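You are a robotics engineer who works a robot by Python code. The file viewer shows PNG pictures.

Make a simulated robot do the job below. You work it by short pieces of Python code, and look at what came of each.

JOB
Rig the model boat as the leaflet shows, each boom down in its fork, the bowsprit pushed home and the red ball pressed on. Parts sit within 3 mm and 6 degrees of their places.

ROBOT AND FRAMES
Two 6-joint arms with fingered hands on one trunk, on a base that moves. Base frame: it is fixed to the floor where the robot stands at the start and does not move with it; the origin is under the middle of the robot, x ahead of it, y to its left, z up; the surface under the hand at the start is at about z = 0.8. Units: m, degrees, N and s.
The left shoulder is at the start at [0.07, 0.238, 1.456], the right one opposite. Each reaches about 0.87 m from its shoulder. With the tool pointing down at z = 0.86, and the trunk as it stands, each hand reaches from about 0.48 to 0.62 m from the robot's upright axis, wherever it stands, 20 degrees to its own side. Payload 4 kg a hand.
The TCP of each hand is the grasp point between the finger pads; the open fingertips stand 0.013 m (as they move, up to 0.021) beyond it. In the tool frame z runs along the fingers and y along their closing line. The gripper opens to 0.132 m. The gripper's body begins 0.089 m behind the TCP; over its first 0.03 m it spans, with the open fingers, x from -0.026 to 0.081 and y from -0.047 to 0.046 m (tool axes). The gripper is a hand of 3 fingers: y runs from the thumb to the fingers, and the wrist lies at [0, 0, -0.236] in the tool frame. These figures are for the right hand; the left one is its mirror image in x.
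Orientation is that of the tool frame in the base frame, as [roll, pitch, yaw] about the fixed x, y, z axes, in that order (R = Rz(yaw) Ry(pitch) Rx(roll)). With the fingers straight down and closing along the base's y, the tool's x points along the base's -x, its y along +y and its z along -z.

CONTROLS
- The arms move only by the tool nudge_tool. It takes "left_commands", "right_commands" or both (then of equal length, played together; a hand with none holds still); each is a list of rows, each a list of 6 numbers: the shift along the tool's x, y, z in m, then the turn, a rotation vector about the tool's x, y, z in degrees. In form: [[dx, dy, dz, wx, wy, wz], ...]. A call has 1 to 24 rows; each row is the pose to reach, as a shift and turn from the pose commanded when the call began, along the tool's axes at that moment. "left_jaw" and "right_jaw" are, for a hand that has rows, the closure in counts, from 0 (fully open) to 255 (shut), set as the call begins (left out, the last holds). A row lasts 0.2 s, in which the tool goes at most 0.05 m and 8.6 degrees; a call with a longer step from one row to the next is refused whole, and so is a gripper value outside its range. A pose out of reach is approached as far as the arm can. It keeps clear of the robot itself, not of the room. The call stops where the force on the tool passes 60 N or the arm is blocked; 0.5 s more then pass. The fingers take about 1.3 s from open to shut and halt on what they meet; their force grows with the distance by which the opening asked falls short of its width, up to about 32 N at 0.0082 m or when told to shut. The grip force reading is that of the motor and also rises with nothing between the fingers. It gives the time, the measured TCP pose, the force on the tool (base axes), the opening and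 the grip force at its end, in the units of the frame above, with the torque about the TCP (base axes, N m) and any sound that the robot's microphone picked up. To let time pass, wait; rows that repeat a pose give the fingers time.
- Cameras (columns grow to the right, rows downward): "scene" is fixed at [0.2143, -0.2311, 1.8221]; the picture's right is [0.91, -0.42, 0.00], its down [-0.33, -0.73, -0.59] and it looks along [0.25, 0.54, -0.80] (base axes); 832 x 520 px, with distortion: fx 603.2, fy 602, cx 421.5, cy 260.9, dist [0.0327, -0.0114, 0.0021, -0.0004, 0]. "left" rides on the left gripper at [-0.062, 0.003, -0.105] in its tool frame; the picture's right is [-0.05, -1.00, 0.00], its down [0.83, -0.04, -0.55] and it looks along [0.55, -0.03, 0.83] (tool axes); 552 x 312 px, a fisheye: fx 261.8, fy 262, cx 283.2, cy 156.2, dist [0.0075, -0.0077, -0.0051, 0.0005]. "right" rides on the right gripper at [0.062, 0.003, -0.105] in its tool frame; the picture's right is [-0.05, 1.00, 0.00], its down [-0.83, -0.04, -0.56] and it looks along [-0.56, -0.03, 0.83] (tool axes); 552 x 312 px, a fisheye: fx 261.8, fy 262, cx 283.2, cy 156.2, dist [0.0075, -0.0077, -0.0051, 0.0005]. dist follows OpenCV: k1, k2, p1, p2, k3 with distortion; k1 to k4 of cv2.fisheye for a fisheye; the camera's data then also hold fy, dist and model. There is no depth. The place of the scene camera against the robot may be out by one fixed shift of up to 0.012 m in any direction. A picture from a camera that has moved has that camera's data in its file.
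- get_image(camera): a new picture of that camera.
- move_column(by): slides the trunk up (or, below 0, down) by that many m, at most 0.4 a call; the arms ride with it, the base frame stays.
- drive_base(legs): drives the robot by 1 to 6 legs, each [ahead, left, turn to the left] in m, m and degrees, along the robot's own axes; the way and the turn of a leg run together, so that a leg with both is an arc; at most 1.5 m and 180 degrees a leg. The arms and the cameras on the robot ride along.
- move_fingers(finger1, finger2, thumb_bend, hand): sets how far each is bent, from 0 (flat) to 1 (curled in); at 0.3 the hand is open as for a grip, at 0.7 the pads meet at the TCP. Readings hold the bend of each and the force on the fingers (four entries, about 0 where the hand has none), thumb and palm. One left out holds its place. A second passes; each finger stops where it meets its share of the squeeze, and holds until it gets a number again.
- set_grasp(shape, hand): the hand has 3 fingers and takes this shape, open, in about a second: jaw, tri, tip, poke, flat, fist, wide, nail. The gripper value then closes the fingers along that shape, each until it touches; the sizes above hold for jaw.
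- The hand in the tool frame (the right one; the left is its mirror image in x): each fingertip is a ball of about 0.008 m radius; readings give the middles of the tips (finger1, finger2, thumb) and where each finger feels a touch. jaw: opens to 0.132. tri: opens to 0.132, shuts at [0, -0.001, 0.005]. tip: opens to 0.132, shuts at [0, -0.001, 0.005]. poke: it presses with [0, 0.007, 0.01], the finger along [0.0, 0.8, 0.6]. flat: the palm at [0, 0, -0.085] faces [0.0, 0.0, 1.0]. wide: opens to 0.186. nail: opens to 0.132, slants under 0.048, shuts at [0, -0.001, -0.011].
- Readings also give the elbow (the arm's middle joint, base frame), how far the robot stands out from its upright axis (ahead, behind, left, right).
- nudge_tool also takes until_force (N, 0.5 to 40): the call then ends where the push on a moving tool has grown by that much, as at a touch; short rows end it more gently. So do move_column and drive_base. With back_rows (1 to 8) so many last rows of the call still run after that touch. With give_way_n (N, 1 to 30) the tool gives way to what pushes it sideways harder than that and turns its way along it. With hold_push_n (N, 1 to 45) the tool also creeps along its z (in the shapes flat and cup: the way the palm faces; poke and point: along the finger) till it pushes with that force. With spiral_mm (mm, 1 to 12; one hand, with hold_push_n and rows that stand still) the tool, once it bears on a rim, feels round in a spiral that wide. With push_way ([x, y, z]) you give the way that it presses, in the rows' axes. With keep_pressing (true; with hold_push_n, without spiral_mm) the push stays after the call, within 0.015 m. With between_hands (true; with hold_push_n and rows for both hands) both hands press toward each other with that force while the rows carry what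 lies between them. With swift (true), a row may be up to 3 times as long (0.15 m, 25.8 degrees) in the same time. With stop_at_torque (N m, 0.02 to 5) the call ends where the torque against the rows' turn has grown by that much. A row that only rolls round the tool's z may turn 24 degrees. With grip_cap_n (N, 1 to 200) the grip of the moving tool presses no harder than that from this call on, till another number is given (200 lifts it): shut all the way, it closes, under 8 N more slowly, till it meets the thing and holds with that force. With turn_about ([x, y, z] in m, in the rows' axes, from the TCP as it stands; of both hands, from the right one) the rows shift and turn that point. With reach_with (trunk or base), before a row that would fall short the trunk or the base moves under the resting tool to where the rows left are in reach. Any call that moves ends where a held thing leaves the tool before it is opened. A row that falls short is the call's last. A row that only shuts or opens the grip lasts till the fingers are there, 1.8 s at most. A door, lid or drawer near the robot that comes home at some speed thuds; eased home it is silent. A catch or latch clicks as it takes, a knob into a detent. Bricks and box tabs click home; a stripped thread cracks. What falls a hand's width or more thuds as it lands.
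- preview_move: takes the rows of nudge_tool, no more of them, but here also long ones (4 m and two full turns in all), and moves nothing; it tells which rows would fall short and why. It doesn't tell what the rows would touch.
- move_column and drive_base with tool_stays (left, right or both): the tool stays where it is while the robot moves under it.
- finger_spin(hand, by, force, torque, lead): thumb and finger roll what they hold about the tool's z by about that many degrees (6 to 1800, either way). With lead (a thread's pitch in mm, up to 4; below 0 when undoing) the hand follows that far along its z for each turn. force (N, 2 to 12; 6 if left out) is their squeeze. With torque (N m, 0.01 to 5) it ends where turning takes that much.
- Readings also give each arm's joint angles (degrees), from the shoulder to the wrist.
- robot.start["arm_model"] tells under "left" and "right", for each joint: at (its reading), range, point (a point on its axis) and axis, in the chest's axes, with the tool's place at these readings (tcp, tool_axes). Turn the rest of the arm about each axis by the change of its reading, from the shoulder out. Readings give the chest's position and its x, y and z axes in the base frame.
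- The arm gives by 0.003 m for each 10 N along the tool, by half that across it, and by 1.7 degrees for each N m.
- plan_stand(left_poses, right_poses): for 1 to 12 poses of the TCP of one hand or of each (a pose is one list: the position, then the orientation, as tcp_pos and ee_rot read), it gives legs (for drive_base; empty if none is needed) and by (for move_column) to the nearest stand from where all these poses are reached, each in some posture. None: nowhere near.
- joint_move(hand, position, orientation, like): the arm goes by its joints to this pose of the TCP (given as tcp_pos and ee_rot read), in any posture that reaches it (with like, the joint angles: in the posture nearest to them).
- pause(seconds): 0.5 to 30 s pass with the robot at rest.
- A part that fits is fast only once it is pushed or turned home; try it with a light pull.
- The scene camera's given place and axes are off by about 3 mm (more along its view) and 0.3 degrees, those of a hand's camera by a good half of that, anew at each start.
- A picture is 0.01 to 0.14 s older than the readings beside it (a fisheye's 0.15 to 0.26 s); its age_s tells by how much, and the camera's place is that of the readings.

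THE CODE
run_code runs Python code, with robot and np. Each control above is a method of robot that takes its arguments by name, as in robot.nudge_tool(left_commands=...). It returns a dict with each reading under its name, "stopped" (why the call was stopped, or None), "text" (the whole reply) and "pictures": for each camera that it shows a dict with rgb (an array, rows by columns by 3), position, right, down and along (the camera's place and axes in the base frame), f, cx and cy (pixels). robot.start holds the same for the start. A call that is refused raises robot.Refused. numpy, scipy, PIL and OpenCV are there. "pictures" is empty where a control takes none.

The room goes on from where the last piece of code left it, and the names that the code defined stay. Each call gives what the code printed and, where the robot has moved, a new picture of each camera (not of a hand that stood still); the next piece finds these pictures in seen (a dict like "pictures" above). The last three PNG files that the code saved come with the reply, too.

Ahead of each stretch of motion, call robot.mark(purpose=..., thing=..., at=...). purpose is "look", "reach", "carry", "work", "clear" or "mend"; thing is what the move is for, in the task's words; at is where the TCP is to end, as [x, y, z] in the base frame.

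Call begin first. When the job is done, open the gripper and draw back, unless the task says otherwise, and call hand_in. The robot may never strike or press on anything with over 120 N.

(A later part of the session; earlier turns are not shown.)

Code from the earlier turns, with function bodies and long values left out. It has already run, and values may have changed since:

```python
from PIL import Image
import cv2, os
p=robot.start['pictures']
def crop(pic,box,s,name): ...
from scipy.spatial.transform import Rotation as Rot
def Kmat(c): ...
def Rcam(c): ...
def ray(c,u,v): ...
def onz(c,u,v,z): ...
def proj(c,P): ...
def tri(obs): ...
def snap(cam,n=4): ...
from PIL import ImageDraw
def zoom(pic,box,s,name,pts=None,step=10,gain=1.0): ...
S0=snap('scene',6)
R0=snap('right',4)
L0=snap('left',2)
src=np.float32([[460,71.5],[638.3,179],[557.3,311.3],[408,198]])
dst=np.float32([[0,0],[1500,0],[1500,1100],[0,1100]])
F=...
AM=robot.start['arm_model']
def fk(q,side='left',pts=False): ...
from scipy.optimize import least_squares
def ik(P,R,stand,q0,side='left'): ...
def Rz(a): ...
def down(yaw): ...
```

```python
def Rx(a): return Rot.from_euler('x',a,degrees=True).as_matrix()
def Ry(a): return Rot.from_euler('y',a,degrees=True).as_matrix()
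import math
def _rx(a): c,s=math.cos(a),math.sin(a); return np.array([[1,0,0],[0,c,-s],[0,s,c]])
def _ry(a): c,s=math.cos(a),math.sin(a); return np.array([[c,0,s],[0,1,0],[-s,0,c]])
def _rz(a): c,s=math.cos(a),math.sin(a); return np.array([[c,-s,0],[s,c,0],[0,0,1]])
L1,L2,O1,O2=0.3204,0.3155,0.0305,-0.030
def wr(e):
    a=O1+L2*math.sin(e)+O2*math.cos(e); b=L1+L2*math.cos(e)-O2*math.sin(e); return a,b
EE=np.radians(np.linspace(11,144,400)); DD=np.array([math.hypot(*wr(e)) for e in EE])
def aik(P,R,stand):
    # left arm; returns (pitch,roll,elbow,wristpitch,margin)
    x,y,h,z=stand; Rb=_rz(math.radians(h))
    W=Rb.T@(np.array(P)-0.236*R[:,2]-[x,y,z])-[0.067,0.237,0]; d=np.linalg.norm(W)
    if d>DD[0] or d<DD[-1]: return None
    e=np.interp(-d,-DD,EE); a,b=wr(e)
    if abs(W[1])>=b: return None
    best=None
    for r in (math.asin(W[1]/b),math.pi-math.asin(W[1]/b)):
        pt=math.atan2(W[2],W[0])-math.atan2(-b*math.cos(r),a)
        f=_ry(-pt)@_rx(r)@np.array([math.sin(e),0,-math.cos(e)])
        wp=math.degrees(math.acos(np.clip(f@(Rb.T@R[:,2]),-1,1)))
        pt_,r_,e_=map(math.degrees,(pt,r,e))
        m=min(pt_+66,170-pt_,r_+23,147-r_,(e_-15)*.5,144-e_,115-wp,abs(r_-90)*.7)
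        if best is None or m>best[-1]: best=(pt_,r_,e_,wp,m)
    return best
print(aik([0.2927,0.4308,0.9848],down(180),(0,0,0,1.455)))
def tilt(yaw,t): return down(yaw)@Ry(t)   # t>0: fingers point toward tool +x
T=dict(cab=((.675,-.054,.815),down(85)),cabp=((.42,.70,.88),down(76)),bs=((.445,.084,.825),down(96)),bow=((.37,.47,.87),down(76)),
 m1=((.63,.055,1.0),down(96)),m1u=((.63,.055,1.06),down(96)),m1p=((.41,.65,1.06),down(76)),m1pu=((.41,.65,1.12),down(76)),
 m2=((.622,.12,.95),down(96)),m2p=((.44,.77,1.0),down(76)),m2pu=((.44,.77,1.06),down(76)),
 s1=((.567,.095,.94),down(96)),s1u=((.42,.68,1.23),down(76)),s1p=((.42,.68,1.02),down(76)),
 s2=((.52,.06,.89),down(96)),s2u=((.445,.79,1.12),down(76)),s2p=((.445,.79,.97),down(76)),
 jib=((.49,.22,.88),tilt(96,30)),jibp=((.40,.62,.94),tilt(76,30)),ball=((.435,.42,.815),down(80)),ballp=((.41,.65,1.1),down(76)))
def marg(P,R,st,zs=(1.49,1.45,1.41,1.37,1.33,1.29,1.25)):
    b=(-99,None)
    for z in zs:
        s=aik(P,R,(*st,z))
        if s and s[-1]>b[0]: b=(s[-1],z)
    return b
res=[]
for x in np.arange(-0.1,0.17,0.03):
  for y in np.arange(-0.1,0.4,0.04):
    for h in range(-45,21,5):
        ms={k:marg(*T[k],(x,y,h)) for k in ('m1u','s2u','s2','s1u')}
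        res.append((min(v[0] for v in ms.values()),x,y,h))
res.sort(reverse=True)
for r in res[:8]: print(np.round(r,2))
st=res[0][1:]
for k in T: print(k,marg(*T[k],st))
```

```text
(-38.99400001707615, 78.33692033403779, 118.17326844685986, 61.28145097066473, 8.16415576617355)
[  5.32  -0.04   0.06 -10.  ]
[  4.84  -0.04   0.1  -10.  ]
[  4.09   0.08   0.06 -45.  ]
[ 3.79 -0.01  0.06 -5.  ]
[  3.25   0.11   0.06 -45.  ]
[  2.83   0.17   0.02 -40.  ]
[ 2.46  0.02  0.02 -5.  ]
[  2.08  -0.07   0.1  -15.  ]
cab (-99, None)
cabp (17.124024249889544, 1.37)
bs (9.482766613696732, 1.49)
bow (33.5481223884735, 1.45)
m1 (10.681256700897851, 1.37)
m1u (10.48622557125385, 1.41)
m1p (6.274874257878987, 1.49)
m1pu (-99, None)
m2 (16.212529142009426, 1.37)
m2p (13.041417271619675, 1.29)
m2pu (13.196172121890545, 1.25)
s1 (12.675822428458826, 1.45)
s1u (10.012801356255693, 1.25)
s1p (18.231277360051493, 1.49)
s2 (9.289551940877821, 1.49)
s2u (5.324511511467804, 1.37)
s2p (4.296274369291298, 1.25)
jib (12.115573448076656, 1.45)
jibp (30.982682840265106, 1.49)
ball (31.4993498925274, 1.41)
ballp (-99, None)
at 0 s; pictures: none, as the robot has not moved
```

```python
S0c=dict(S0); S0c['position']=np.array(S0['position'])+[-0.007,0.003,0]
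A_=onz(S0c,408,198,.8);B_=onz(S0c,557.3,311.3,.8); e=(B_-A_)/np.linalg.norm(B_-A_)
for P_,uv in((A_,(460,71.5)),(B_,(638.3,179))):
    d=ray(S0c,*uv);o=S0c['position']; t=((P_-o)@e)/(d@e); print('leaflet',P_,o+d*t)
def height(c,uv,xy):
    d=ray(c,*uv);o=np.array(c['position']); t=((np.array(xy)-o[:2])@d[:2])/(d[:2]@d[:2]); return o+d*t
c1=onz(S0c,572.3,397.3,.831); print('m1',c1,height(S0c,(602,333),c1[:2]))
c2=onz(S0c,546.5,375,.806); print('m2',c2,height(S0c,(563,328),c2[:2]))
print('mainring',height(S0c,(549,368),(0.567,0.07)))
for z in(.85,.86,.87,.88):
    print(z,[onz(S0c,*uv,z) for uv in((337.5,238),(323.5,134),(319,166),(339,163.5),(326.5,156))])
print([onz(S0c,*uv,.8) for uv in((316,246),(362.3,240.3))],onz(S0c,351.5,165,.812))
print('cabin',[onz(S0c,*uv,.826) for uv in((612.8,428.2),(633.5,424),(648.3,458.3),(627,463))])
print('jibtop',height(S0c,(455,302),(0.49,0.24)))
for n,uv,z in(('jar',(320,146),.9),('jar0',(324,170),.8),('plate',(271,38),.82),('tray',(165,95),.81)): print(n,onz(R0,*uv,z))
st=robot.start
def upd(r):
    global st
    st=r; return r
def pose(side='left',r=None):
    r=r or st
    return np.array(r[side+'_tcp_pos']),Rot.from_euler('xyz',r[side+'_ee_rot'],degrees=True).as_matrix()
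def stand(r=None):
    r=r or st; x,y,h=r['robot x, y, heading']; return (x,y,h,r['chest position'][2])
from scipy.interpolate import PchipInterpolator
def path(P0,R0_,wps,step=0.04,ang=7.0,smooth=True):
    # wps: list of (P,R); returns a list of poses along a rounded path
    Ps=[np.array(P0,float)]+[np.array(w[0],float) for w in wps]; Rs=[R0_]+[w[1] for w in wps]
    s=[0]
    for i in range(1,len(Ps)):
        a=np.degrees(Rot.from_matrix(Rs[i-1].T@Rs[i]).magnitude())
        s.append(s[-1]+max(np.linalg.norm(Ps[i]-Ps[i-1])/step,a/ang,1e-3))
    from scipy.spatial.transform import Slerp
    sl=Slerp(s,Rot.from_matrix(np.array(Rs)))
    fine=np.linspace(0,s[-1],600)
    Pf=PchipInterpolator(s,np.array(Ps))(fine) if smooth and len(Ps)>2 else np.array([np.interp(fine,s,np.array(Ps)[:,k]) for k in range(3)]).T
    Rf=sl(fine); da=np.degrees((Rf[:-1].inv()*Rf[1:]).magnitude()); dp=np.linalg.norm(np.diff(Pf,axis=0),axis=1)
    u=np.r_[0,np.cumsum(np.maximum(dp/step,da/ang))]; n=max(1,int(np.ceil(u[-1]-1e-6)))
    ss=np.clip(np.interp(np.linspace(0,u[-1],n+1)[1:],u,fine),0,s[-1])
    return [(np.array([np.interp(q,fine,Pf[:,k]) for k in range(3)]),sl(q).as_matrix()) for q in ss]
def rows_of(P0,R0_,poses):
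    return [[float(v) for v in np.r_[R0_.T@(P-P0),Rot.from_matrix(R0_.T@R).as_rotvec(degrees=True)]] for P,R in poses]
def show(r):
    print('stopped',r['stopped'],'t',r['time_s'],'pos',r['left_tcp_pos'],'rot',r['left_ee_rot'],'F',r['left_ft_force'],'M',r['left_moment'],'w',r['left_width'],'gf',r['left_finger_force'])
    print('   q',r['left_joint angles'],'stand',stand(r),'ff',r['left_finger forces'],{k:v for k,v in r.items() if 'sound' in k or 'touch' in k or 'hear' in k})
def go(wps,step=0.04,ang=7.0,jaw=None,preview=False,extra=0,smooth=True,**kw):
    P0,R0_=pose(); ps=path(P0,R0_,wps,step,ang,smooth); ps=ps+[ps[-1]]*extra; rows=rows_of(P0,R0_,ps)
    if preview:
        print(len(rows),robot.preview_move(left_commands=rows)['text']); return
    if jaw is not None: kw['left_jaw']=int(jaw)
    r=upd(robot.nudge_tool(left_commands=rows,**kw)); show(r); return r
go([((.40,.42,1.08),down(105))],preview=True)
```

```text
leaflet [0.5673 0.6339 0.8   ] [0.7115 0.6868 1.0622]
leaflet [0.714  0.2337 0.8   ] [0.8529 0.2847 1.0661]
m1 [0.6277 0.0591 0.831 ] [0.6267 0.0605 1.0547]
m2 [0.6194 0.1225 0.806 ] [0.6183 0.1237 0.9756]
mainring [0.5629 0.0748 0.9692]
0.85 [array([0.3727, 0.5502, 0.85  ]), array([0.4502, 0.8621, 0.85  ]), array([0.4059, 0.7649, 0.85  ]), array([0.4498, 0.7537, 0.85  ]), array([0.432 , 0.7885, 0.85  ])]
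0.86 [array([0.371 , 0.5422, 0.86  ]), array([0.4477, 0.8508, 0.86  ]), array([0.4038, 0.7547, 0.86  ]), array([0.4473, 0.7436, 0.86  ]), array([0.4297, 0.7781, 0.86  ])]
0.87 [array([0.3693, 0.5342, 0.87  ]), array([0.4452, 0.8396, 0.87  ]), array([0.4018, 0.7444, 0.87  ]), array([0.4448, 0.7335, 0.87  ]), array([0.4274, 0.7676, 0.87  ])]
0.88 [array([0.3676, 0.5262, 0.88  ]), array([0.4427, 0.8284, 0.88  ]), array([0.3997, 0.7342, 0.88  ]), array([0.4423, 0.7234, 0.88  ]), array([0.4251, 0.7572, 0.88  ])]
[array([0.3319, 0.5886, 0.8   ]), array([0.4277, 0.562 , 0.8   ])] [0.4843 0.7752 0.812 ]
cabin [array([ 0.6614, -0.0146,  0.826 ]), array([ 0.6977, -0.0229,  0.826 ]), array([ 0.6843, -0.0805,  0.826 ]), array([ 0.6479, -0.0726,  0.826 ])]
jibtop [0.4843 0.2433 0.9697]
jar [ 0.6277 -0.201   0.9   ]
jar0 [ 0.7353 -0.1803  0.8   ]
plate [ 0.5246 -0.249   0.82  ]
tray [ 0.5871 -0.4034  0.81  ]
11 every row is in reach
left fingertips at the last pose, as now bent (base frame): [[0.473, 0.427, 1.078], [0.466, 0.45, 1.078], [0.326, 0.4, 1.078]]
at 0 s; pictures: scene
```

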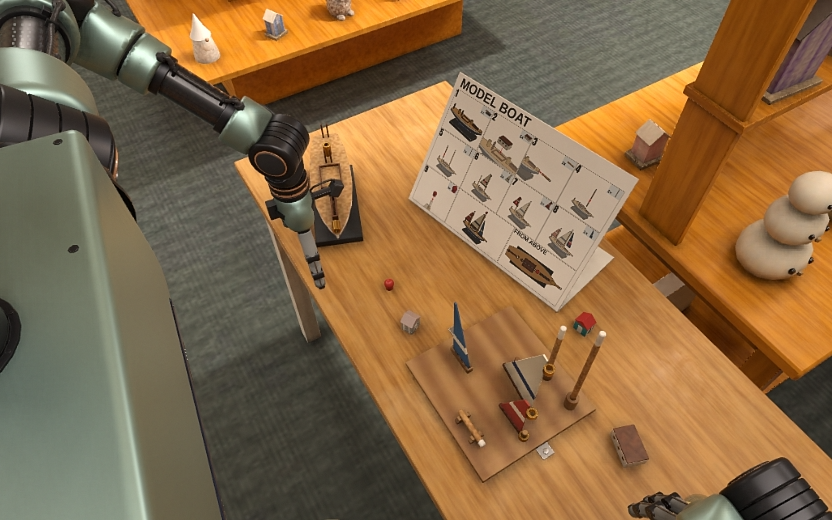

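```python
def armpts(P,R,stand):
    s=aik(P,R,stand)
    if s is None: return None
    x,y,h,z=stand; Rb=_rz(math.radians(h)); M=Rb@_ry(-math.radians(s[0]))@_rx(math.radians(s[1]))
    Sh=np.array([x,y,z])+Rb@[0.067,0.237,0]; El=Sh+M@[O1,0,-L1]; W=np.array(P)-0.236*R[:,2]
    return Sh,El,W
def segd(a,b,q):
    t=np.clip((q-a)@(b-a)/((b-a)@(b-a)),0,1); return np.linalg.norm(a+t*(b-a)-q)
def clear(P,R,stand,q):
    Sh,El,W=armpts(P,R,stand); q=np.array(q)
    return round(min(segd(Sh,El,q)-.06,segd(El,W,q)-.042,np.linalg.norm(W-q)-.065),3)
for s_ in[(.12,-.08,-15,1.455),(.12,-.02,-20,1.455),(.12,0.02,-25,1.455),(.14,-.1,-10,1.455),(.12,-0.05,-20,1.455)]:
    print(s_,np.round(aik((.673,-.048,.815),down(77),s_),1),clear((.673,-.048,.815),down(77),s_,(.628,.06,1.055)),np.round(aik((.673,-.048,1.09),down(77),s_),1))
PL=dict(cabp=((.415,.70,.885),down(76)),bow=((.36,.46,.88),down(76)),bow2=((.365,.50,.88),down(76)),m1p=((.405,.655,1.095),down(76)),m1pu=((.405,.655,1.14),down(76)),
 m2p=((.43,.77,1.02),down(76)),m2pu=((.43,.77,1.07),down(76)),s1u=((.412,.68,1.26),down(76)),s1m=((.412,.68,1.14),down(76)),s1p=((.412,.68,1.03),down(76)),
 s2u=((.435,.79,1.14),down(76)),s2p=((.435,.79,.99),down(76)),jibp=((.39,.61,.94),tilt(76,30)),ballp=((.405,.655,1.13),down(76)))
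PK=dict(bs=((.445,.084,.825),down(96)),m1=((.628,.06,1.035),down(96)),m1u=((.628,.06,1.09),down(96)),m2=((.619,.123,.955),down(96)),m2u=((.619,.123,1.03),down(96)),s1=((.562,.10,.94),down(96)),s1u=((.562,.10,1.03),down(96)),s2=((.52,.06,.89),down(96)),s2u=((.52,.06,1.0),down(96)),jib=((.49,.22,.88),tilt(96,30)),ball=((.43,.42,.815),down(80)))
def mm(D,s): 
    o={}
    for k,(P,R) in D.items():
        a=aik(P,R,s); o[k]=-99 if a is None else round(a[-1],1)
    return o
for D in (PL,PK):
  res=[]
  for z in (1.49,1.455,1.41):
    for x in np.arange(-0.14,0.15,0.03):
      for y in np.arange(-0.1,0.36,0.04):
        for h in range(-35,16,5):
            res.append((min(mm(D,(x,y,h,z)).values()),x,y,h,z))
  res.sort(reverse=True)
  for r in res[:10]: print(np.round(r,3))
  print(mm(PL,res[0][1:]),mm(PK,res[0][1:]))
```

```text
(0.12, -0.08, -15, 1.455) [27.4 -6.3 42.5 70.1 13.7] 0.049 [ 27.5 -10.9  93.2 120.7  -5.7]
(0.12, -0.02, -20, 1.455) [28.8 -7.3 39.9 69.1 12.5] 0.042 [ 28.1 -12.6  91.9 120.   -5. ]
(0.12, 0.02, -25, 1.455) [28.7 -6.4 40.3 69.3 12.6] 0.037 [ 28.2 -11.   92.1 120.3  -5.3]
(0.14, -0.1, -10, 1.455) [25.5 -9.5 44.7 70.8 13.5] 0.051 [ 25.9 -16.6  94.5 120.2  -5.2]
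(0.12, -0.05, -20, 1.455) [25.  -4.7 46.6 71.7 15.8] 0.044 [ 26.4  -8.3  95.5 121.9  -6.9]
[ 18.1    -0.11    0.26  -10.      1.455]
[17.6   -0.02   0.18   0.     1.455]
[16.9   -0.08   0.22  -5.     1.455]
[16.3   -0.05   0.26  -5.     1.455]
[ 16.1    -0.14    0.3   -15.      1.455]
[ 15.7    -0.11    0.22  -10.      1.455]
[15.5   0.13  0.14 15.    1.49]
[15.5   0.07  0.14 10.    1.41]
[15.4    0.13   0.1   15.     1.455]
[15.4  -0.02  0.18  0.    1.41]
{'cabp': 23.2, 'bow': 23.7, 'bow2': 24.8, 'm1p': 19.9, 'm1pu': 23.2, 'm2p': 23.9, 'm2pu': 19.2, 's1u': 20.0, 's1m': 21.6, 's1p': 18.1, 's2u': 19.8, 's2p': 22.2, 'jibp': 22.0, 'ballp': 23.1} {'bs': -99, 'm1': -99, 'm1u': -99, 'm2': -99, 'm2u': -99, 's1': -99, 's1u': -99, 's2': -99, 's2u': -99, 'jib': -99, 'ball': 19.2}
[ 16.6    0.07  -0.06 -35.     1.49]
[ 16.1    0.1   -0.1  -30.     1.49]
[ 14.5    0.07  -0.1  -30.     1.49]
[ 14.     0.04  -0.06 -35.     1.49]
[ 13.5     0.01   -0.06  -35.      1.455]
[ 13.3    0.01  -0.1  -35.     1.49]
[ 13.3    -0.05   -0.1   -35.      1.455]
[ 12.6    -0.02   -0.06  -35.      1.455]
[ 12.6   -0.11   0.02 -35.     1.49]
[ 12.4   -0.08   0.14 -35.     1.49]
{'cabp': -99, 'bow': -10.4, 'bow2': -6.4, 'm1p': -99, 'm1pu': -99, 'm2p': -99, 'm2pu': -99, 's1u': -99, 's1m': -63.7, 's1p': -99, 's2u': -99, 's2p': -99, 'jibp': -18.4, 'ballp': -99} {'bs': 36.7, 'm1': 18.9, 'm1u': 16.6, 'm2': 30.3, 'm2u': 17.8, 's1': 34.2, 's1u': 17.4, 's2': 34.8, 's2u': 22.7, 'jib': 23.5, 'ball': 16.9}
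at 0 s; pictures: none, as the robot has not moved
```

```python
robot.mark(purpose='reach',thing='cabin',at=[0.673,-0.048,0.815])
W=[((.40,.34,1.07),Ry(-8)@down(135)),((.50,.19,1.10),Ry(-15)@down(97))]
print([np.round(aik(P,R,stand()),0) for P,R in path(*pose(),W)][::3])
P0,R0_=pose(); pv=robot.preview_move(left_commands=rows_of(P0,R0_,path(P0,R0_,W)))['text']; print(pv)
if 'every row is in reach' in pv:
    go(W)
    A1=snap('left',3); S1=snap('scene',4)
    zoom(A1,(0,0,552,312),2.8,'a.png',step=20)
    zoom(S1,(295,115,375,250),9,'b.png',gain=1.1)
```

```text
[array([-34.,  75., 120.,  67.,  11.]), array([-18.,  59., 124.,  87.,  20.]), array([ -3.,  37., 124., 106.,   9.]), array([  7.,  11., 122., 117.,  -2.]), array([ 14., -13., 114., 112.,   3.])]
left hand would fall short: row 10, 11, 12, 13 (row 10: joint 5 at its end (1 is at the shoulder); short by 0.022 m and 4.0 degrees; no clear posture reaches the last pose from here; it does with the base -0.1 m ahead and 0.0 to the left; it does with the tool turned by [-9.0, -12.0, -2.0] degrees about the base axes; with reach_with the robot looks for a place from which the rows are in reach)
left fingertips at the last pose, as now bent (base frame): [[0.571, 0.186, 1.117], [0.569, 0.21, 1.117], [0.427, 0.18, 1.079]]
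at 0 s; pictures: scene
```

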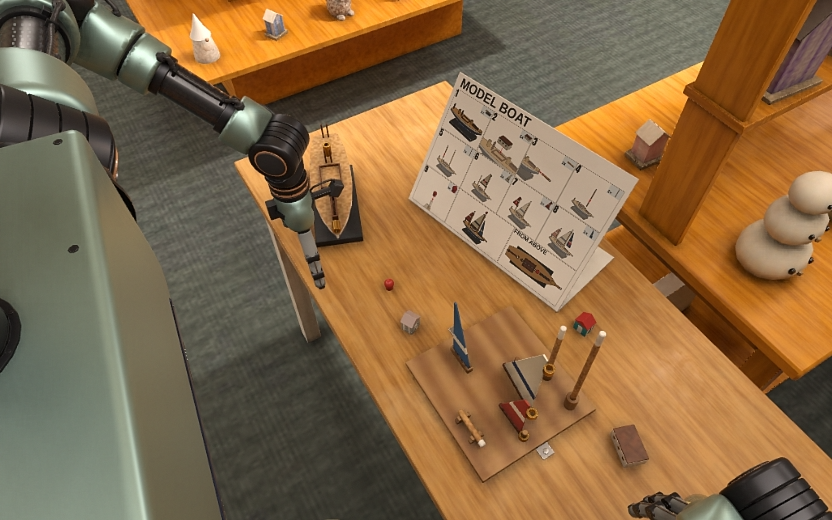

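```python
def ok(W,step=0.04,ang=7.0,**k):
    P0,R0_=pose(); rows=rows_of(P0,R0_,path(P0,R0_,W,step,ang)); pv=robot.preview_move(left_commands=rows)['text']
    good='every row is in reach' in pv
    if not good: print(len(rows),pv)
    return good
W=[((.41,.34,1.05),Ry(-14)@down(135)),((.52,.19,1.08),Ry(-25)@down(97))]
print([np.round(aik(P,R,stand()),0) for P,R in path(*pose(),W)][::2])
if ok(W):
    robot.mark(purpose='reach',thing='cabin',at=[0.673,-0.048,0.815])
    go(W)
    A1=snap('left',3); S1=snap('scene',4)
    zoom(A1,(0,0,552,312),2.8,'a.png',step=20)
    zoom(S1,(295,115,375,250),9,'b.png',gain=1.1)
```

```text
[array([-34.,  73., 120.,  68.,  12.]), array([-25.,  63., 122.,  78.,  19.]), array([-16.,  50., 124.,  88.,  20.]), array([ -8.,  37., 124.,  96.,  19.]), array([ -1.,  20., 123., 103.,  12.]), array([  4.,   2., 121., 103.,  12.]), array([  8., -13., 115.,  97.,  10.])]
13 left hand would fall short: row 13 (row 13: the arm would meet the robot's body; short by 0.022 m and 4.0 degrees; no clear posture reaches the last pose from here; it does with the base -0.1 m ahead and 0.0 to the left; it does with the tool turned by [-2.0, 15.0, -1.0] degrees about the base axes; with reach_with the robot looks for a place from which the rows are in reach)
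left fingertips at the last pose, as now bent (base frame): [[0.588, 0.186, 1.11], [0.585, 0.21, 1.109], [0.452, 0.18, 1.047]]
at 0 s; pictures: scene
```

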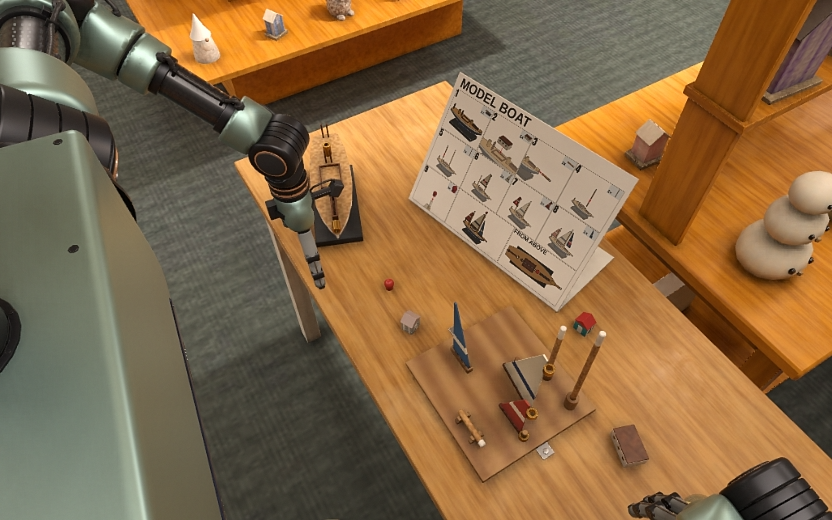

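```python
print(robot.plan_stand(left_poses=[[.673,-.048,.815,180,0,77],[.673,-.048,.92,180,0,77]])['text'])
W=[((.41,.36,1.05),Ry(-13)@down(135)),((.52,.245,1.08),Ry(-22)@down(99))]
print([np.round(aik(P,R,stand()),0) for P,R in path(*pose(),W)][::2])
if ok(W):
    robot.mark(purpose='reach',thing='cabin',at=[0.673,-0.048,0.815])
    go(W)
    A1=snap('left',3); S1=snap('scene',4)
    zoom(A1,(0,0,552,312),2.8,'a.png',step=20)
    zoom(S1,(295,115,375,250),9,'b.png',gain=1.1)
```

```text
legs: [[0.15, -0.15, 0.0], [0.0, 0.0, -15.0]]
by: -0.1
[array([-34.,  74., 120.,  67.,  11.]), array([-25.,  65., 122.,  77.,  18.]), array([-16.,  53., 123.,  87.,  21.]), array([ -7.,  40., 122.,  95.,  20.]), array([  1.,  24., 120., 102.,  13.]), array([  8.,   8., 117., 104.,  11.])]
stopped None t 3.0 pos [0.5171, 0.245, 1.0827] rot [158.2, 3.2, 98.4] F [-0.5, -0.9, -0.2] M [0.02, 0.06, 0.01] w 0.1319 gf 0.0
   q [9.6, 1.6, 0.0, 116.3, 1.5, -103.7, 9.6] stand (-0.0012, 0.0034, -0.1, 1.455) ff [0.1, 0.0, 0.1, 0.0, 0.0, 0.0] {}
at 3 s; pictures: scene, left, a.png, b.png
```

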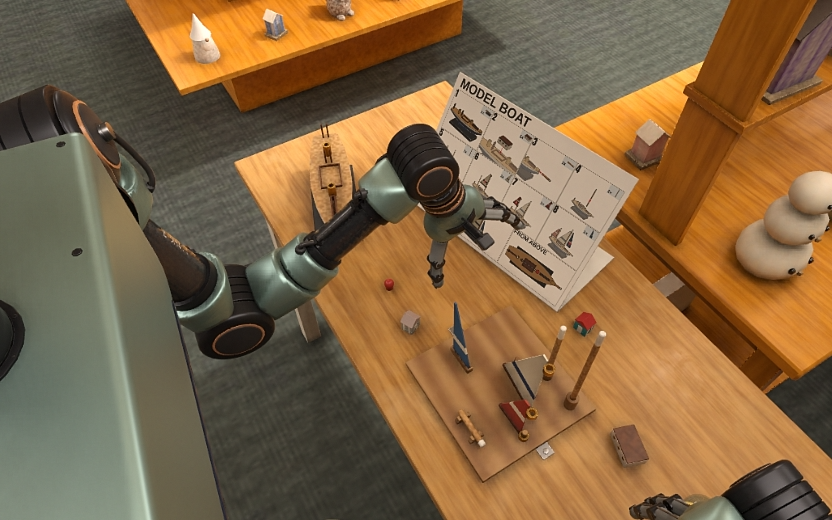

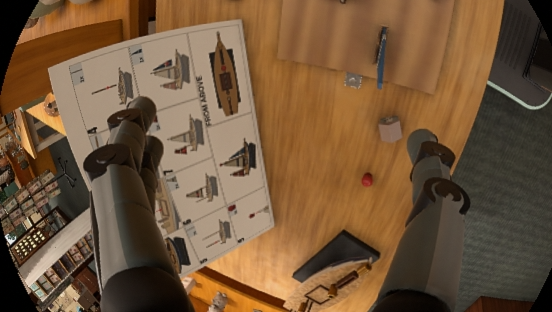

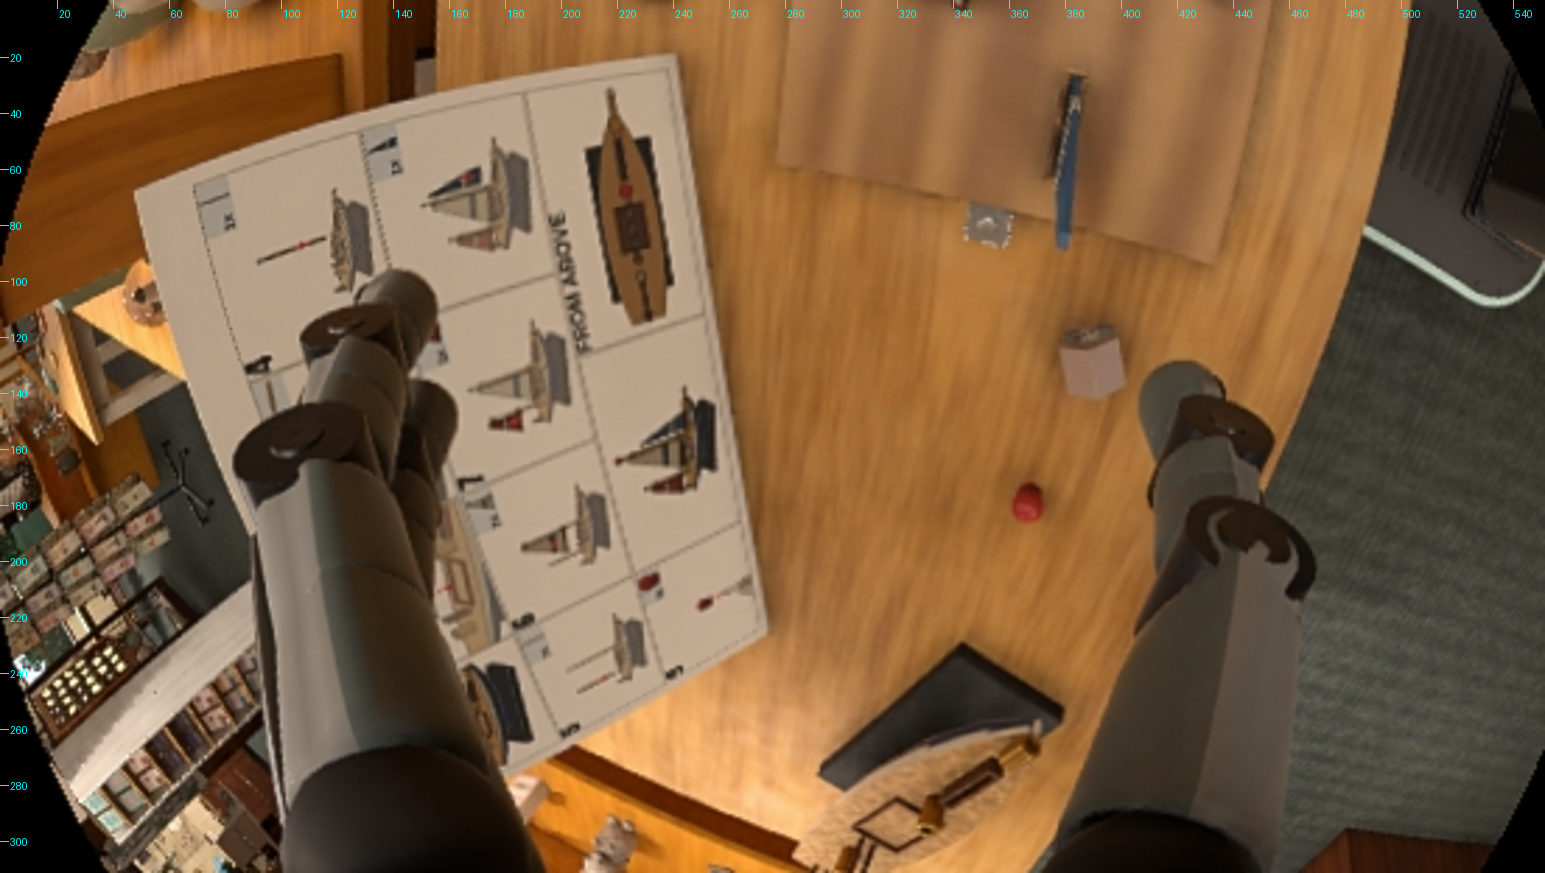

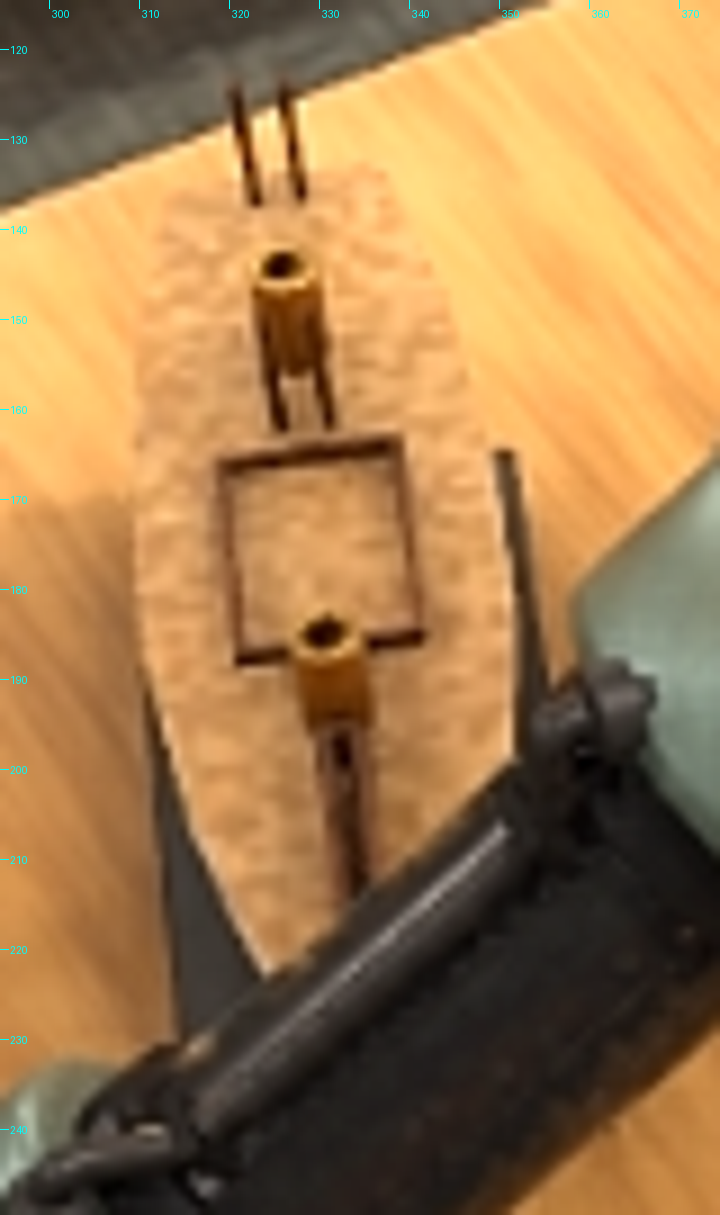

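```python
def leg_to(x,y,h):
    x0,y0,h0,_=stand(); d=_rz(-math.radians(h0))[:2,:2]@[x-x0,y-y0]; th=math.radians(h-h0)
    if abs(th)>1e-4:
        M=np.array([[math.sin(th),-(1-math.cos(th))],[1-math.cos(th),math.sin(th)]])/th; d=np.linalg.solve(M,d)
    return [float(d[0]),float(d[1]),float(h-h0)]
def drive(x,y,h,**k):
    l=leg_to(x,y,h); r=upd(robot.drive_base(legs=[l],**k)); print('leg',np.round(l,3)); show(r); return r
def rect(c,O,U,V,w,h,name=None):
    a,b=np.meshgrid(np.linspace(0,1,w),np.linspace(0,1,h)); P=np.array(O)+a[...,None]*np.array(U)+b[...,None]*np.array(V)
    uv=proj(c,P).astype(np.float32); im=cv2.remap(c['rgb'],uv[...,0],uv[...,1],cv2.INTER_CUBIC)
    if name: Image.fromarray(im).save(name)
    return im
TL=np.array([.7115,.6868,1.063]);TR=np.array([.8529,.2847,1.064]);BL=np.array([.5673,.6339,.8])
rect(A1,TL,TR-TL,BL-TL,1500,1060,'a.png')
robot.mark(purpose='reach',thing='cabin',at=[0.673,-0.048,0.815])
drive(0.125,-0.105,-20)
print(st['text'])
A2=snap('left',3); zoom(A2,(0,0,552,312),2.8,'b.png',step=20)
```

```text
leg [  0.144  -0.085 -19.9  ]
stopped None t 5.1 pos [0.6932, -0.0492, 1.0839] rot [158.0, 3.2, 79.0] F [-0.2, 0.2, 0.1] M [0.01, -0.02, -0.01] w 0.1319 gf 0.0
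   q [9.4, 1.9, 0.0, 116.4, 1.8, -103.4, 9.8] stand (0.1251, -0.1064, -19.3, 1.4542) ff [0.0, 0.0, 0.0, 0.1, 0.1, 0.0] {}
time_s: 5.1
left_tcp_pos: [0.6932, -0.0492, 1.0839]
left_ee_rot: [158.0, 3.2, 79.0]
left_ft_force: [-0.2, 0.2, 0.1]
left_moment: [0.01, -0.02, -0.01]
left_width: 0.1319
left_finger_force: 0.0
left_shape: jaw
left_bend: [0.3, 0.3, 0.3]
left_finger forces: [0.0, 0.0, 0.0, 0.1, 0.1, 0.0]
left_fingertips: [[-0.0114, 0.0736, 0.0046], [0.0123, 0.0746, 0.0045], [0.0002, -0.0753, 0.0041]]
left_joint angles: [9.4, 1.9, 0.0, 116.4, 1.8, -103.4, 9.8]
left_elbow: [0.3491, 0.0764, 1.1455]
right_tcp_pos: [0.5584, -0.5129, 1.0304]
right_ee_rot: [-179.9, -0.1, 160.6]
right_ft_force: [0.3, 0.3, -0.1]
right_moment: [-0.03, 0.03, 0.01]
right_width: 0.132
right_finger_force: 0.1
right_shape: jaw
right_bend: [0.3, 0.3, 0.3]
right_finger forces: [0.0, 0.0, 0.1, 0.0, 0.1, 0.0]
right_fingertips: [[0.012, 0.0745, 0.0051], [-0.012, 0.0734, 0.0047], [0.0004, -0.0751, 0.0039]]
right_joint angles: [25.9, 0.0, 0.0, 85.8, -0.1, -111.7, -90.0]
right_elbow: [0.2686, -0.4071, 1.1789]
trunk travel left (down, up): [-0.901, 0.039]
robot x, y, heading: [0.1251, -0.1064, -19.3]
stands out: [0.601, 0.241, 0.296, 0.324]
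chest position: [0.1266, -0.1094, 1.4542]
chest axes: [[0.9434, -0.3317, -0.0028], [0.3317, 0.9434, 0.0005], [0.0025, -0.0014, 1.0]]
at 5 s; pictures: scene, right, left, a.png, b.png
```

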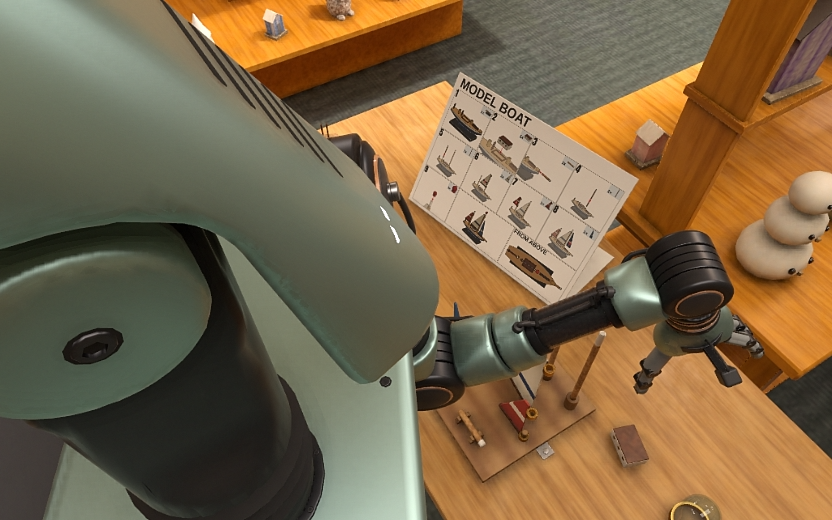

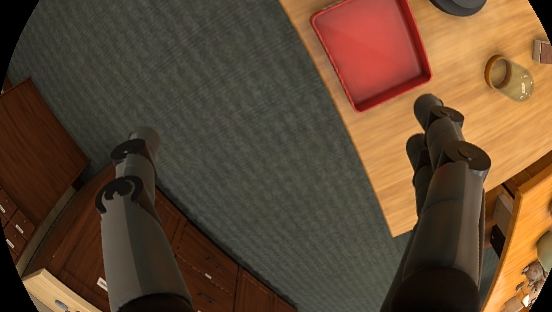

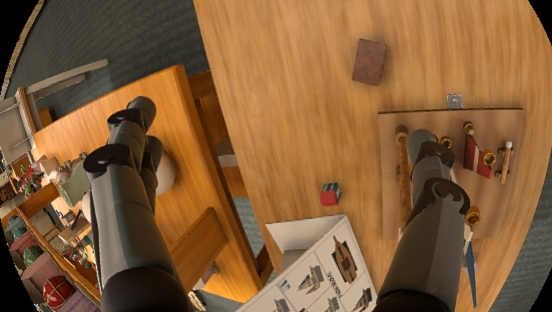

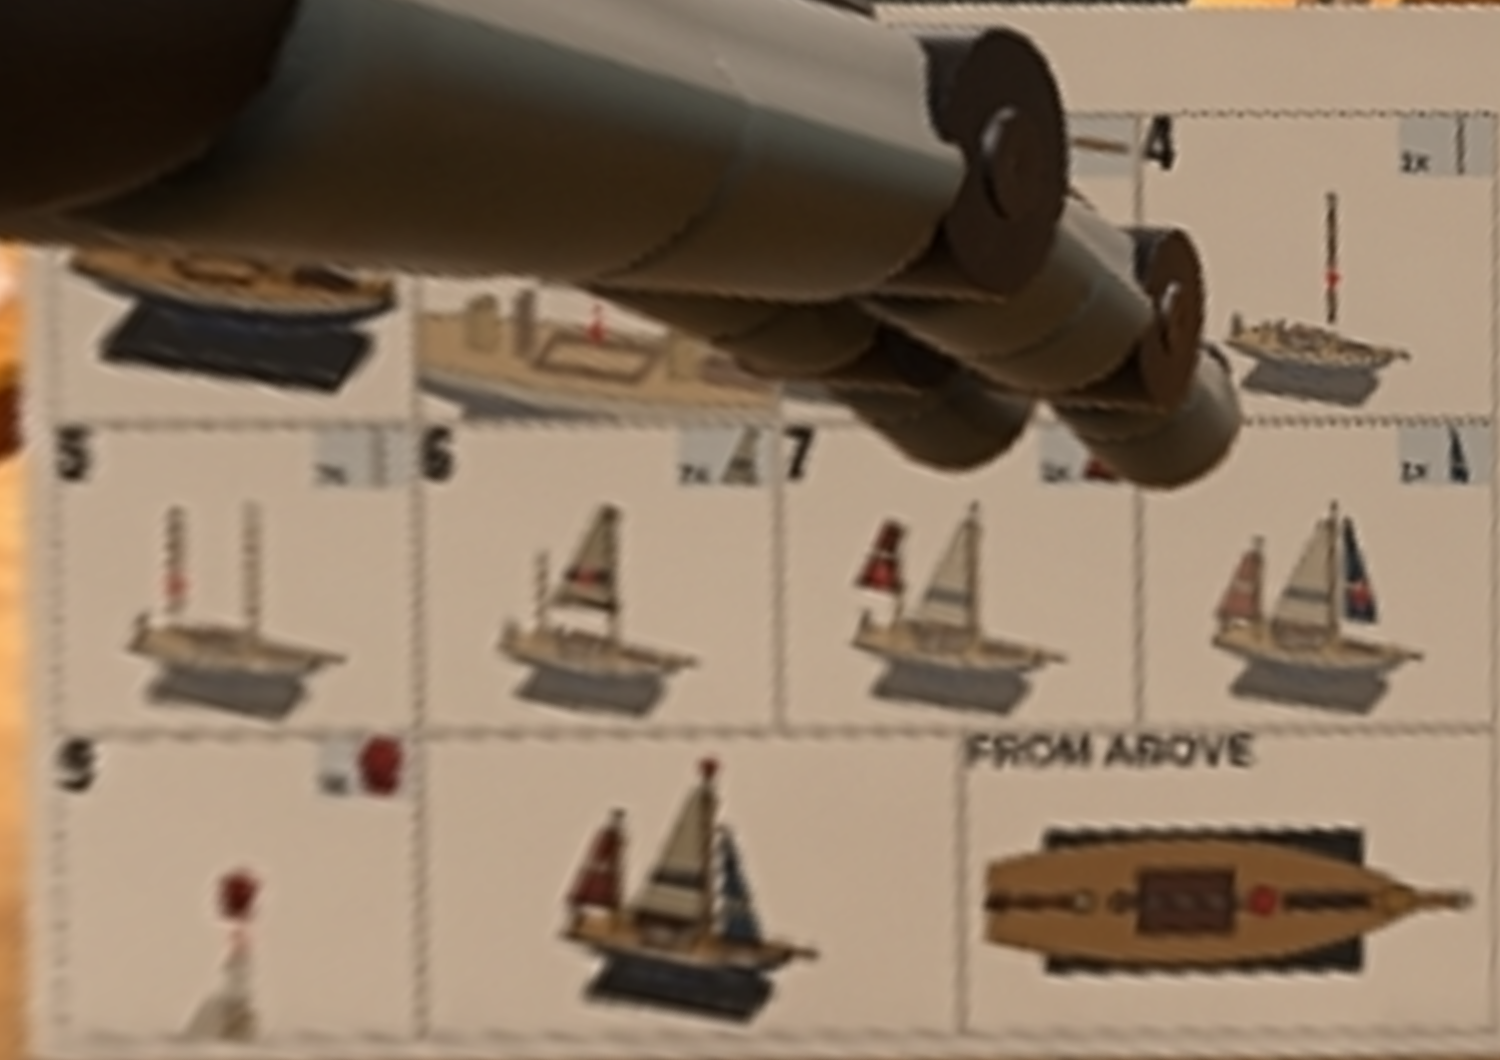

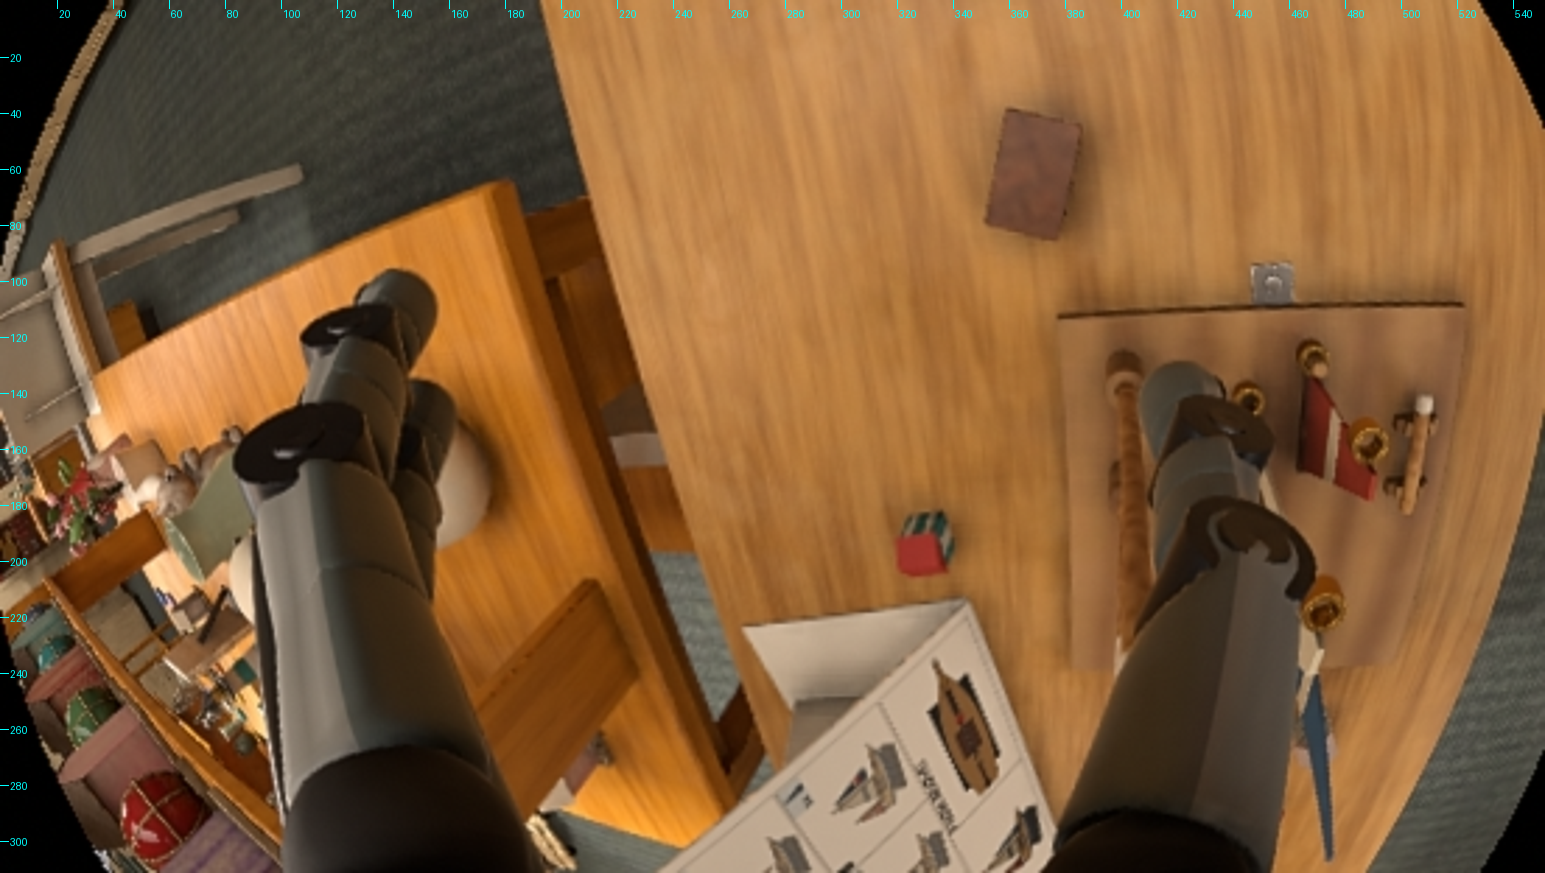

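```python
cs=[onz(A2,*uv,.826) for uv in((359,38.5),(386,44),(377,85),(351.5,79))]; print(np.array(cs),np.mean(cs,0))
for a,b in(((359,38.5),(648.3,458.3)),((386,44),(627,463)),((454,101),(545.5,451)),((522.5,108),(483,480.5)),((377.5,112),(595.3,409))): print(tri([(A2,*a),(S0c,*b)]))
cab=np.mean(cs,0)
W=[((cab[0],cab[1],.96),Ry(-4)@down(77)),((cab[0],cab[1],.885),down(77))]
print([(np.round(aik(P,R,stand()),0),clear(P,R,stand(),(.628,.06,1.055))) for P,R in path(*pose(),W)])
if ok(W):
    robot.mark(purpose='reach',thing='cabin',at=[cab[0],cab[1],0.815])
    go(W,jaw=120)
    print(st['left_fingertips'])
    A3=snap('left',3); zoom(A3,(130,0,430,200),5,'b.png',step=10)
```

```text
[[ 0.6841 -0.0855  0.826 ]
 [ 0.6486 -0.0784  0.826 ]
 [ 0.6617 -0.0224  0.826 ]
 [ 0.6969 -0.0298  0.826 ]] [ 0.6728 -0.054   0.826 ]
(array([ 0.683 , -0.0834,  0.8302]), [array([0.6, 1.7]), array([1.2, 1.1])])
(array([ 0.6479, -0.0756,  0.8273]), [array([0.6, 2.1]), array([1.4, 1.4])])
(array([0.5453, 0.002 , 0.8   ]), [array([-0.1,  1.9]), array([0.7, 1.6])])
(array([0.425 , 0.0004, 0.8026]), [array([-0.2,  2.9]), array([1.1, 2.6])])
(array([0.6621, 0.027 , 0.8055]), [array([-0.5,  2.8]), array([0.8, 2.4])])
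[(array([ 10.,  -0., 110., 103.,  12.]), np.float64(0.17)), (array([ 10.,  -1., 104., 102.,  13.]), np.float64(0.153)), (array([ 12.,  -2.,  97., 101.,  14.]), np.float64(0.132)), (array([13., -2., 89., 99., 16.]), np.float64(0.112)), (array([14., -1., 82., 94., 21.]), np.float64(0.091)), (array([16., -1., 73., 89., 22.]), np.float64(0.074))]
stopped None t 7.5 pos [0.6743, -0.0551, 0.8836] rot [-179.9, -0.2, 77.0] F [0.0, 0.3, -0.2] M [0.0, -0.01, 0.04] w 0.0691 gf 0.0
   q [15.8, -0.8, 0.0, 73.7, -1.0, -89.5, 6.6] stand (0.125, -0.1062, -19.3, 1.4549) ff [0.1, 0.0, 0.1, 0.1, 0.0, 0.0] {}
[[-0.0121, 0.0421, 0.0047], [0.0121, 0.0414, 0.005], [0.0002, -0.0438, 0.0038]]
at 8 s; pictures: scene, left, b.png
```

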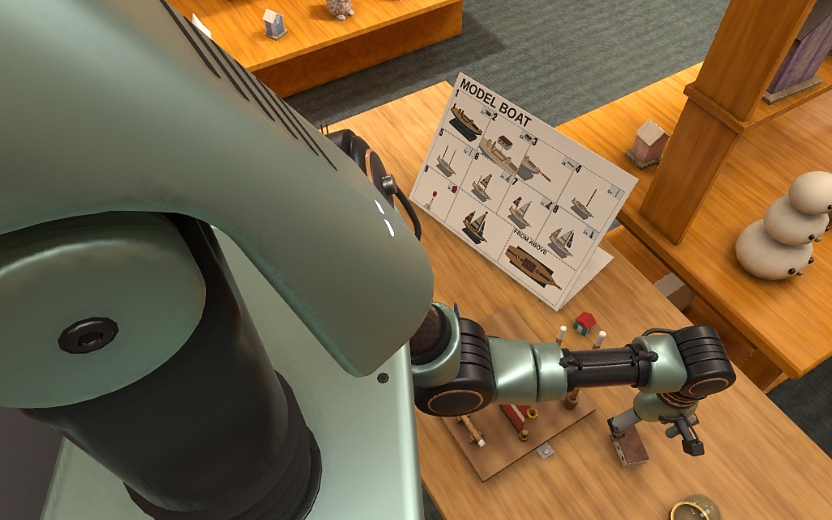

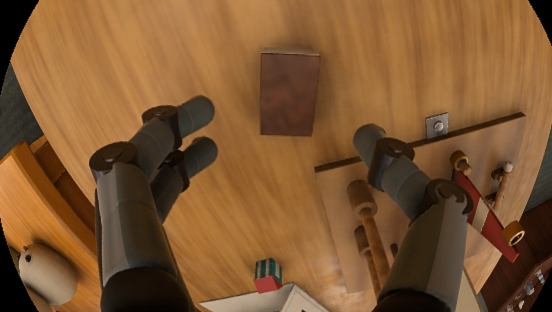

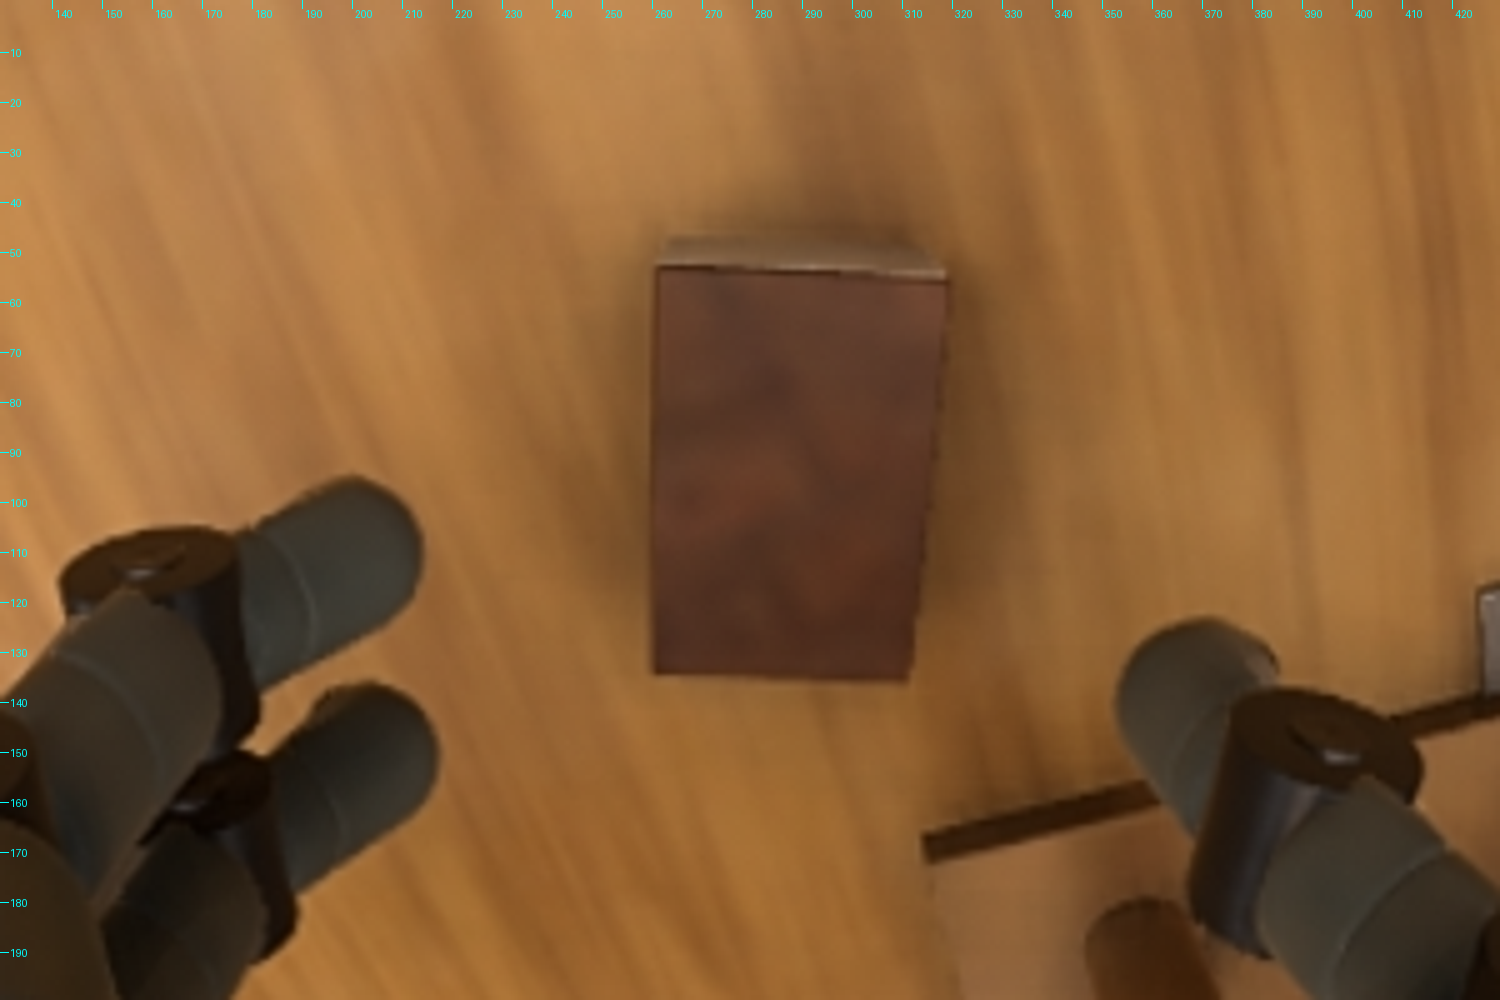

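```python
c3=[(260.6,52.7),(319.3,55.7),(311.2,136),(260,134.2)]; c2=[(359,38.5),(386,44),(377,85),(351.5,79)]
cs=[]
for a,b in zip(c3,c2):
    P,e=tri([(A3,*a),(A2,*b)]); print(P,e,onz(A3,*a,.826)); cs.append(onz(A3,*a,.826))
cs=np.array(cs); print(cs.mean(0),[np.linalg.norm(cs[i]-cs[(i+1)%4]) for i in range(4)],np.degrees(np.arctan2(*(cs[2]+cs[3]-cs[0]-cs[1])[[1,0]])))
P,R=pose(); tips=P+np.array(st['left_fingertips'])@R.T
print(proj(A3,tips), R.T@(A3['position']-P), R.T@Rcam(A3))
print(tri([(A3,438.5,126),(A2,454,101)]), onz(A3,263,47.5,.8),onz(A3,311,49,.8))
zoom(A3,(150,80,420,200),5,'b.png',pts=proj(A3,tips))
zoom(A3,(330,100,552,312),5.5,'a.png')
```

```text
[ 0.6857 -0.0851  0.8138] [array([ 0.4, -0.1]), array([-0.2, -0. ])] [ 0.6845 -0.0874  0.826 ]
[ 0.6487 -0.0781  0.8203] [array([ 0., -0.]), array([-0.,  0.])] [ 0.6493 -0.0794  0.826 ]
[ 0.6617 -0.0219  0.8237] [array([-0.1,  0. ]), array([ 0.1, -0. ])] [ 0.6617 -0.0233  0.826 ]
[ 0.6975 -0.0292  0.8226] [array([ 0.3, -0. ]), array([-0.1, -0. ])] [ 0.6971 -0.031   0.826 ]
[ 0.6731 -0.0553  0.826 ] [np.float64(0.036168375218748376), np.float64(0.057466659258546576), np.float64(0.036273657951685995), np.float64(0.057699048751126525)] 77.48118746535158
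[[198.5015 111.4672]
 [205.1485 154.5078]
 [374.797  143.2751]] [-0.0614  0.0051 -0.1039] [[-0.0513  0.8309  0.554 ]
 [-0.9987 -0.0428 -0.0282]
 [ 0.0003 -0.5547  0.832 ]]
(array([ 0.546 , -0.0022,  0.8036]), [array([-0.4,  0.4]), array([ 0.2, -0.2])]) [ 0.6852 -0.0861  0.8   ] [ 0.6519 -0.0792  0.8   ]
at 8 s; pictures: b.png, a.png
```

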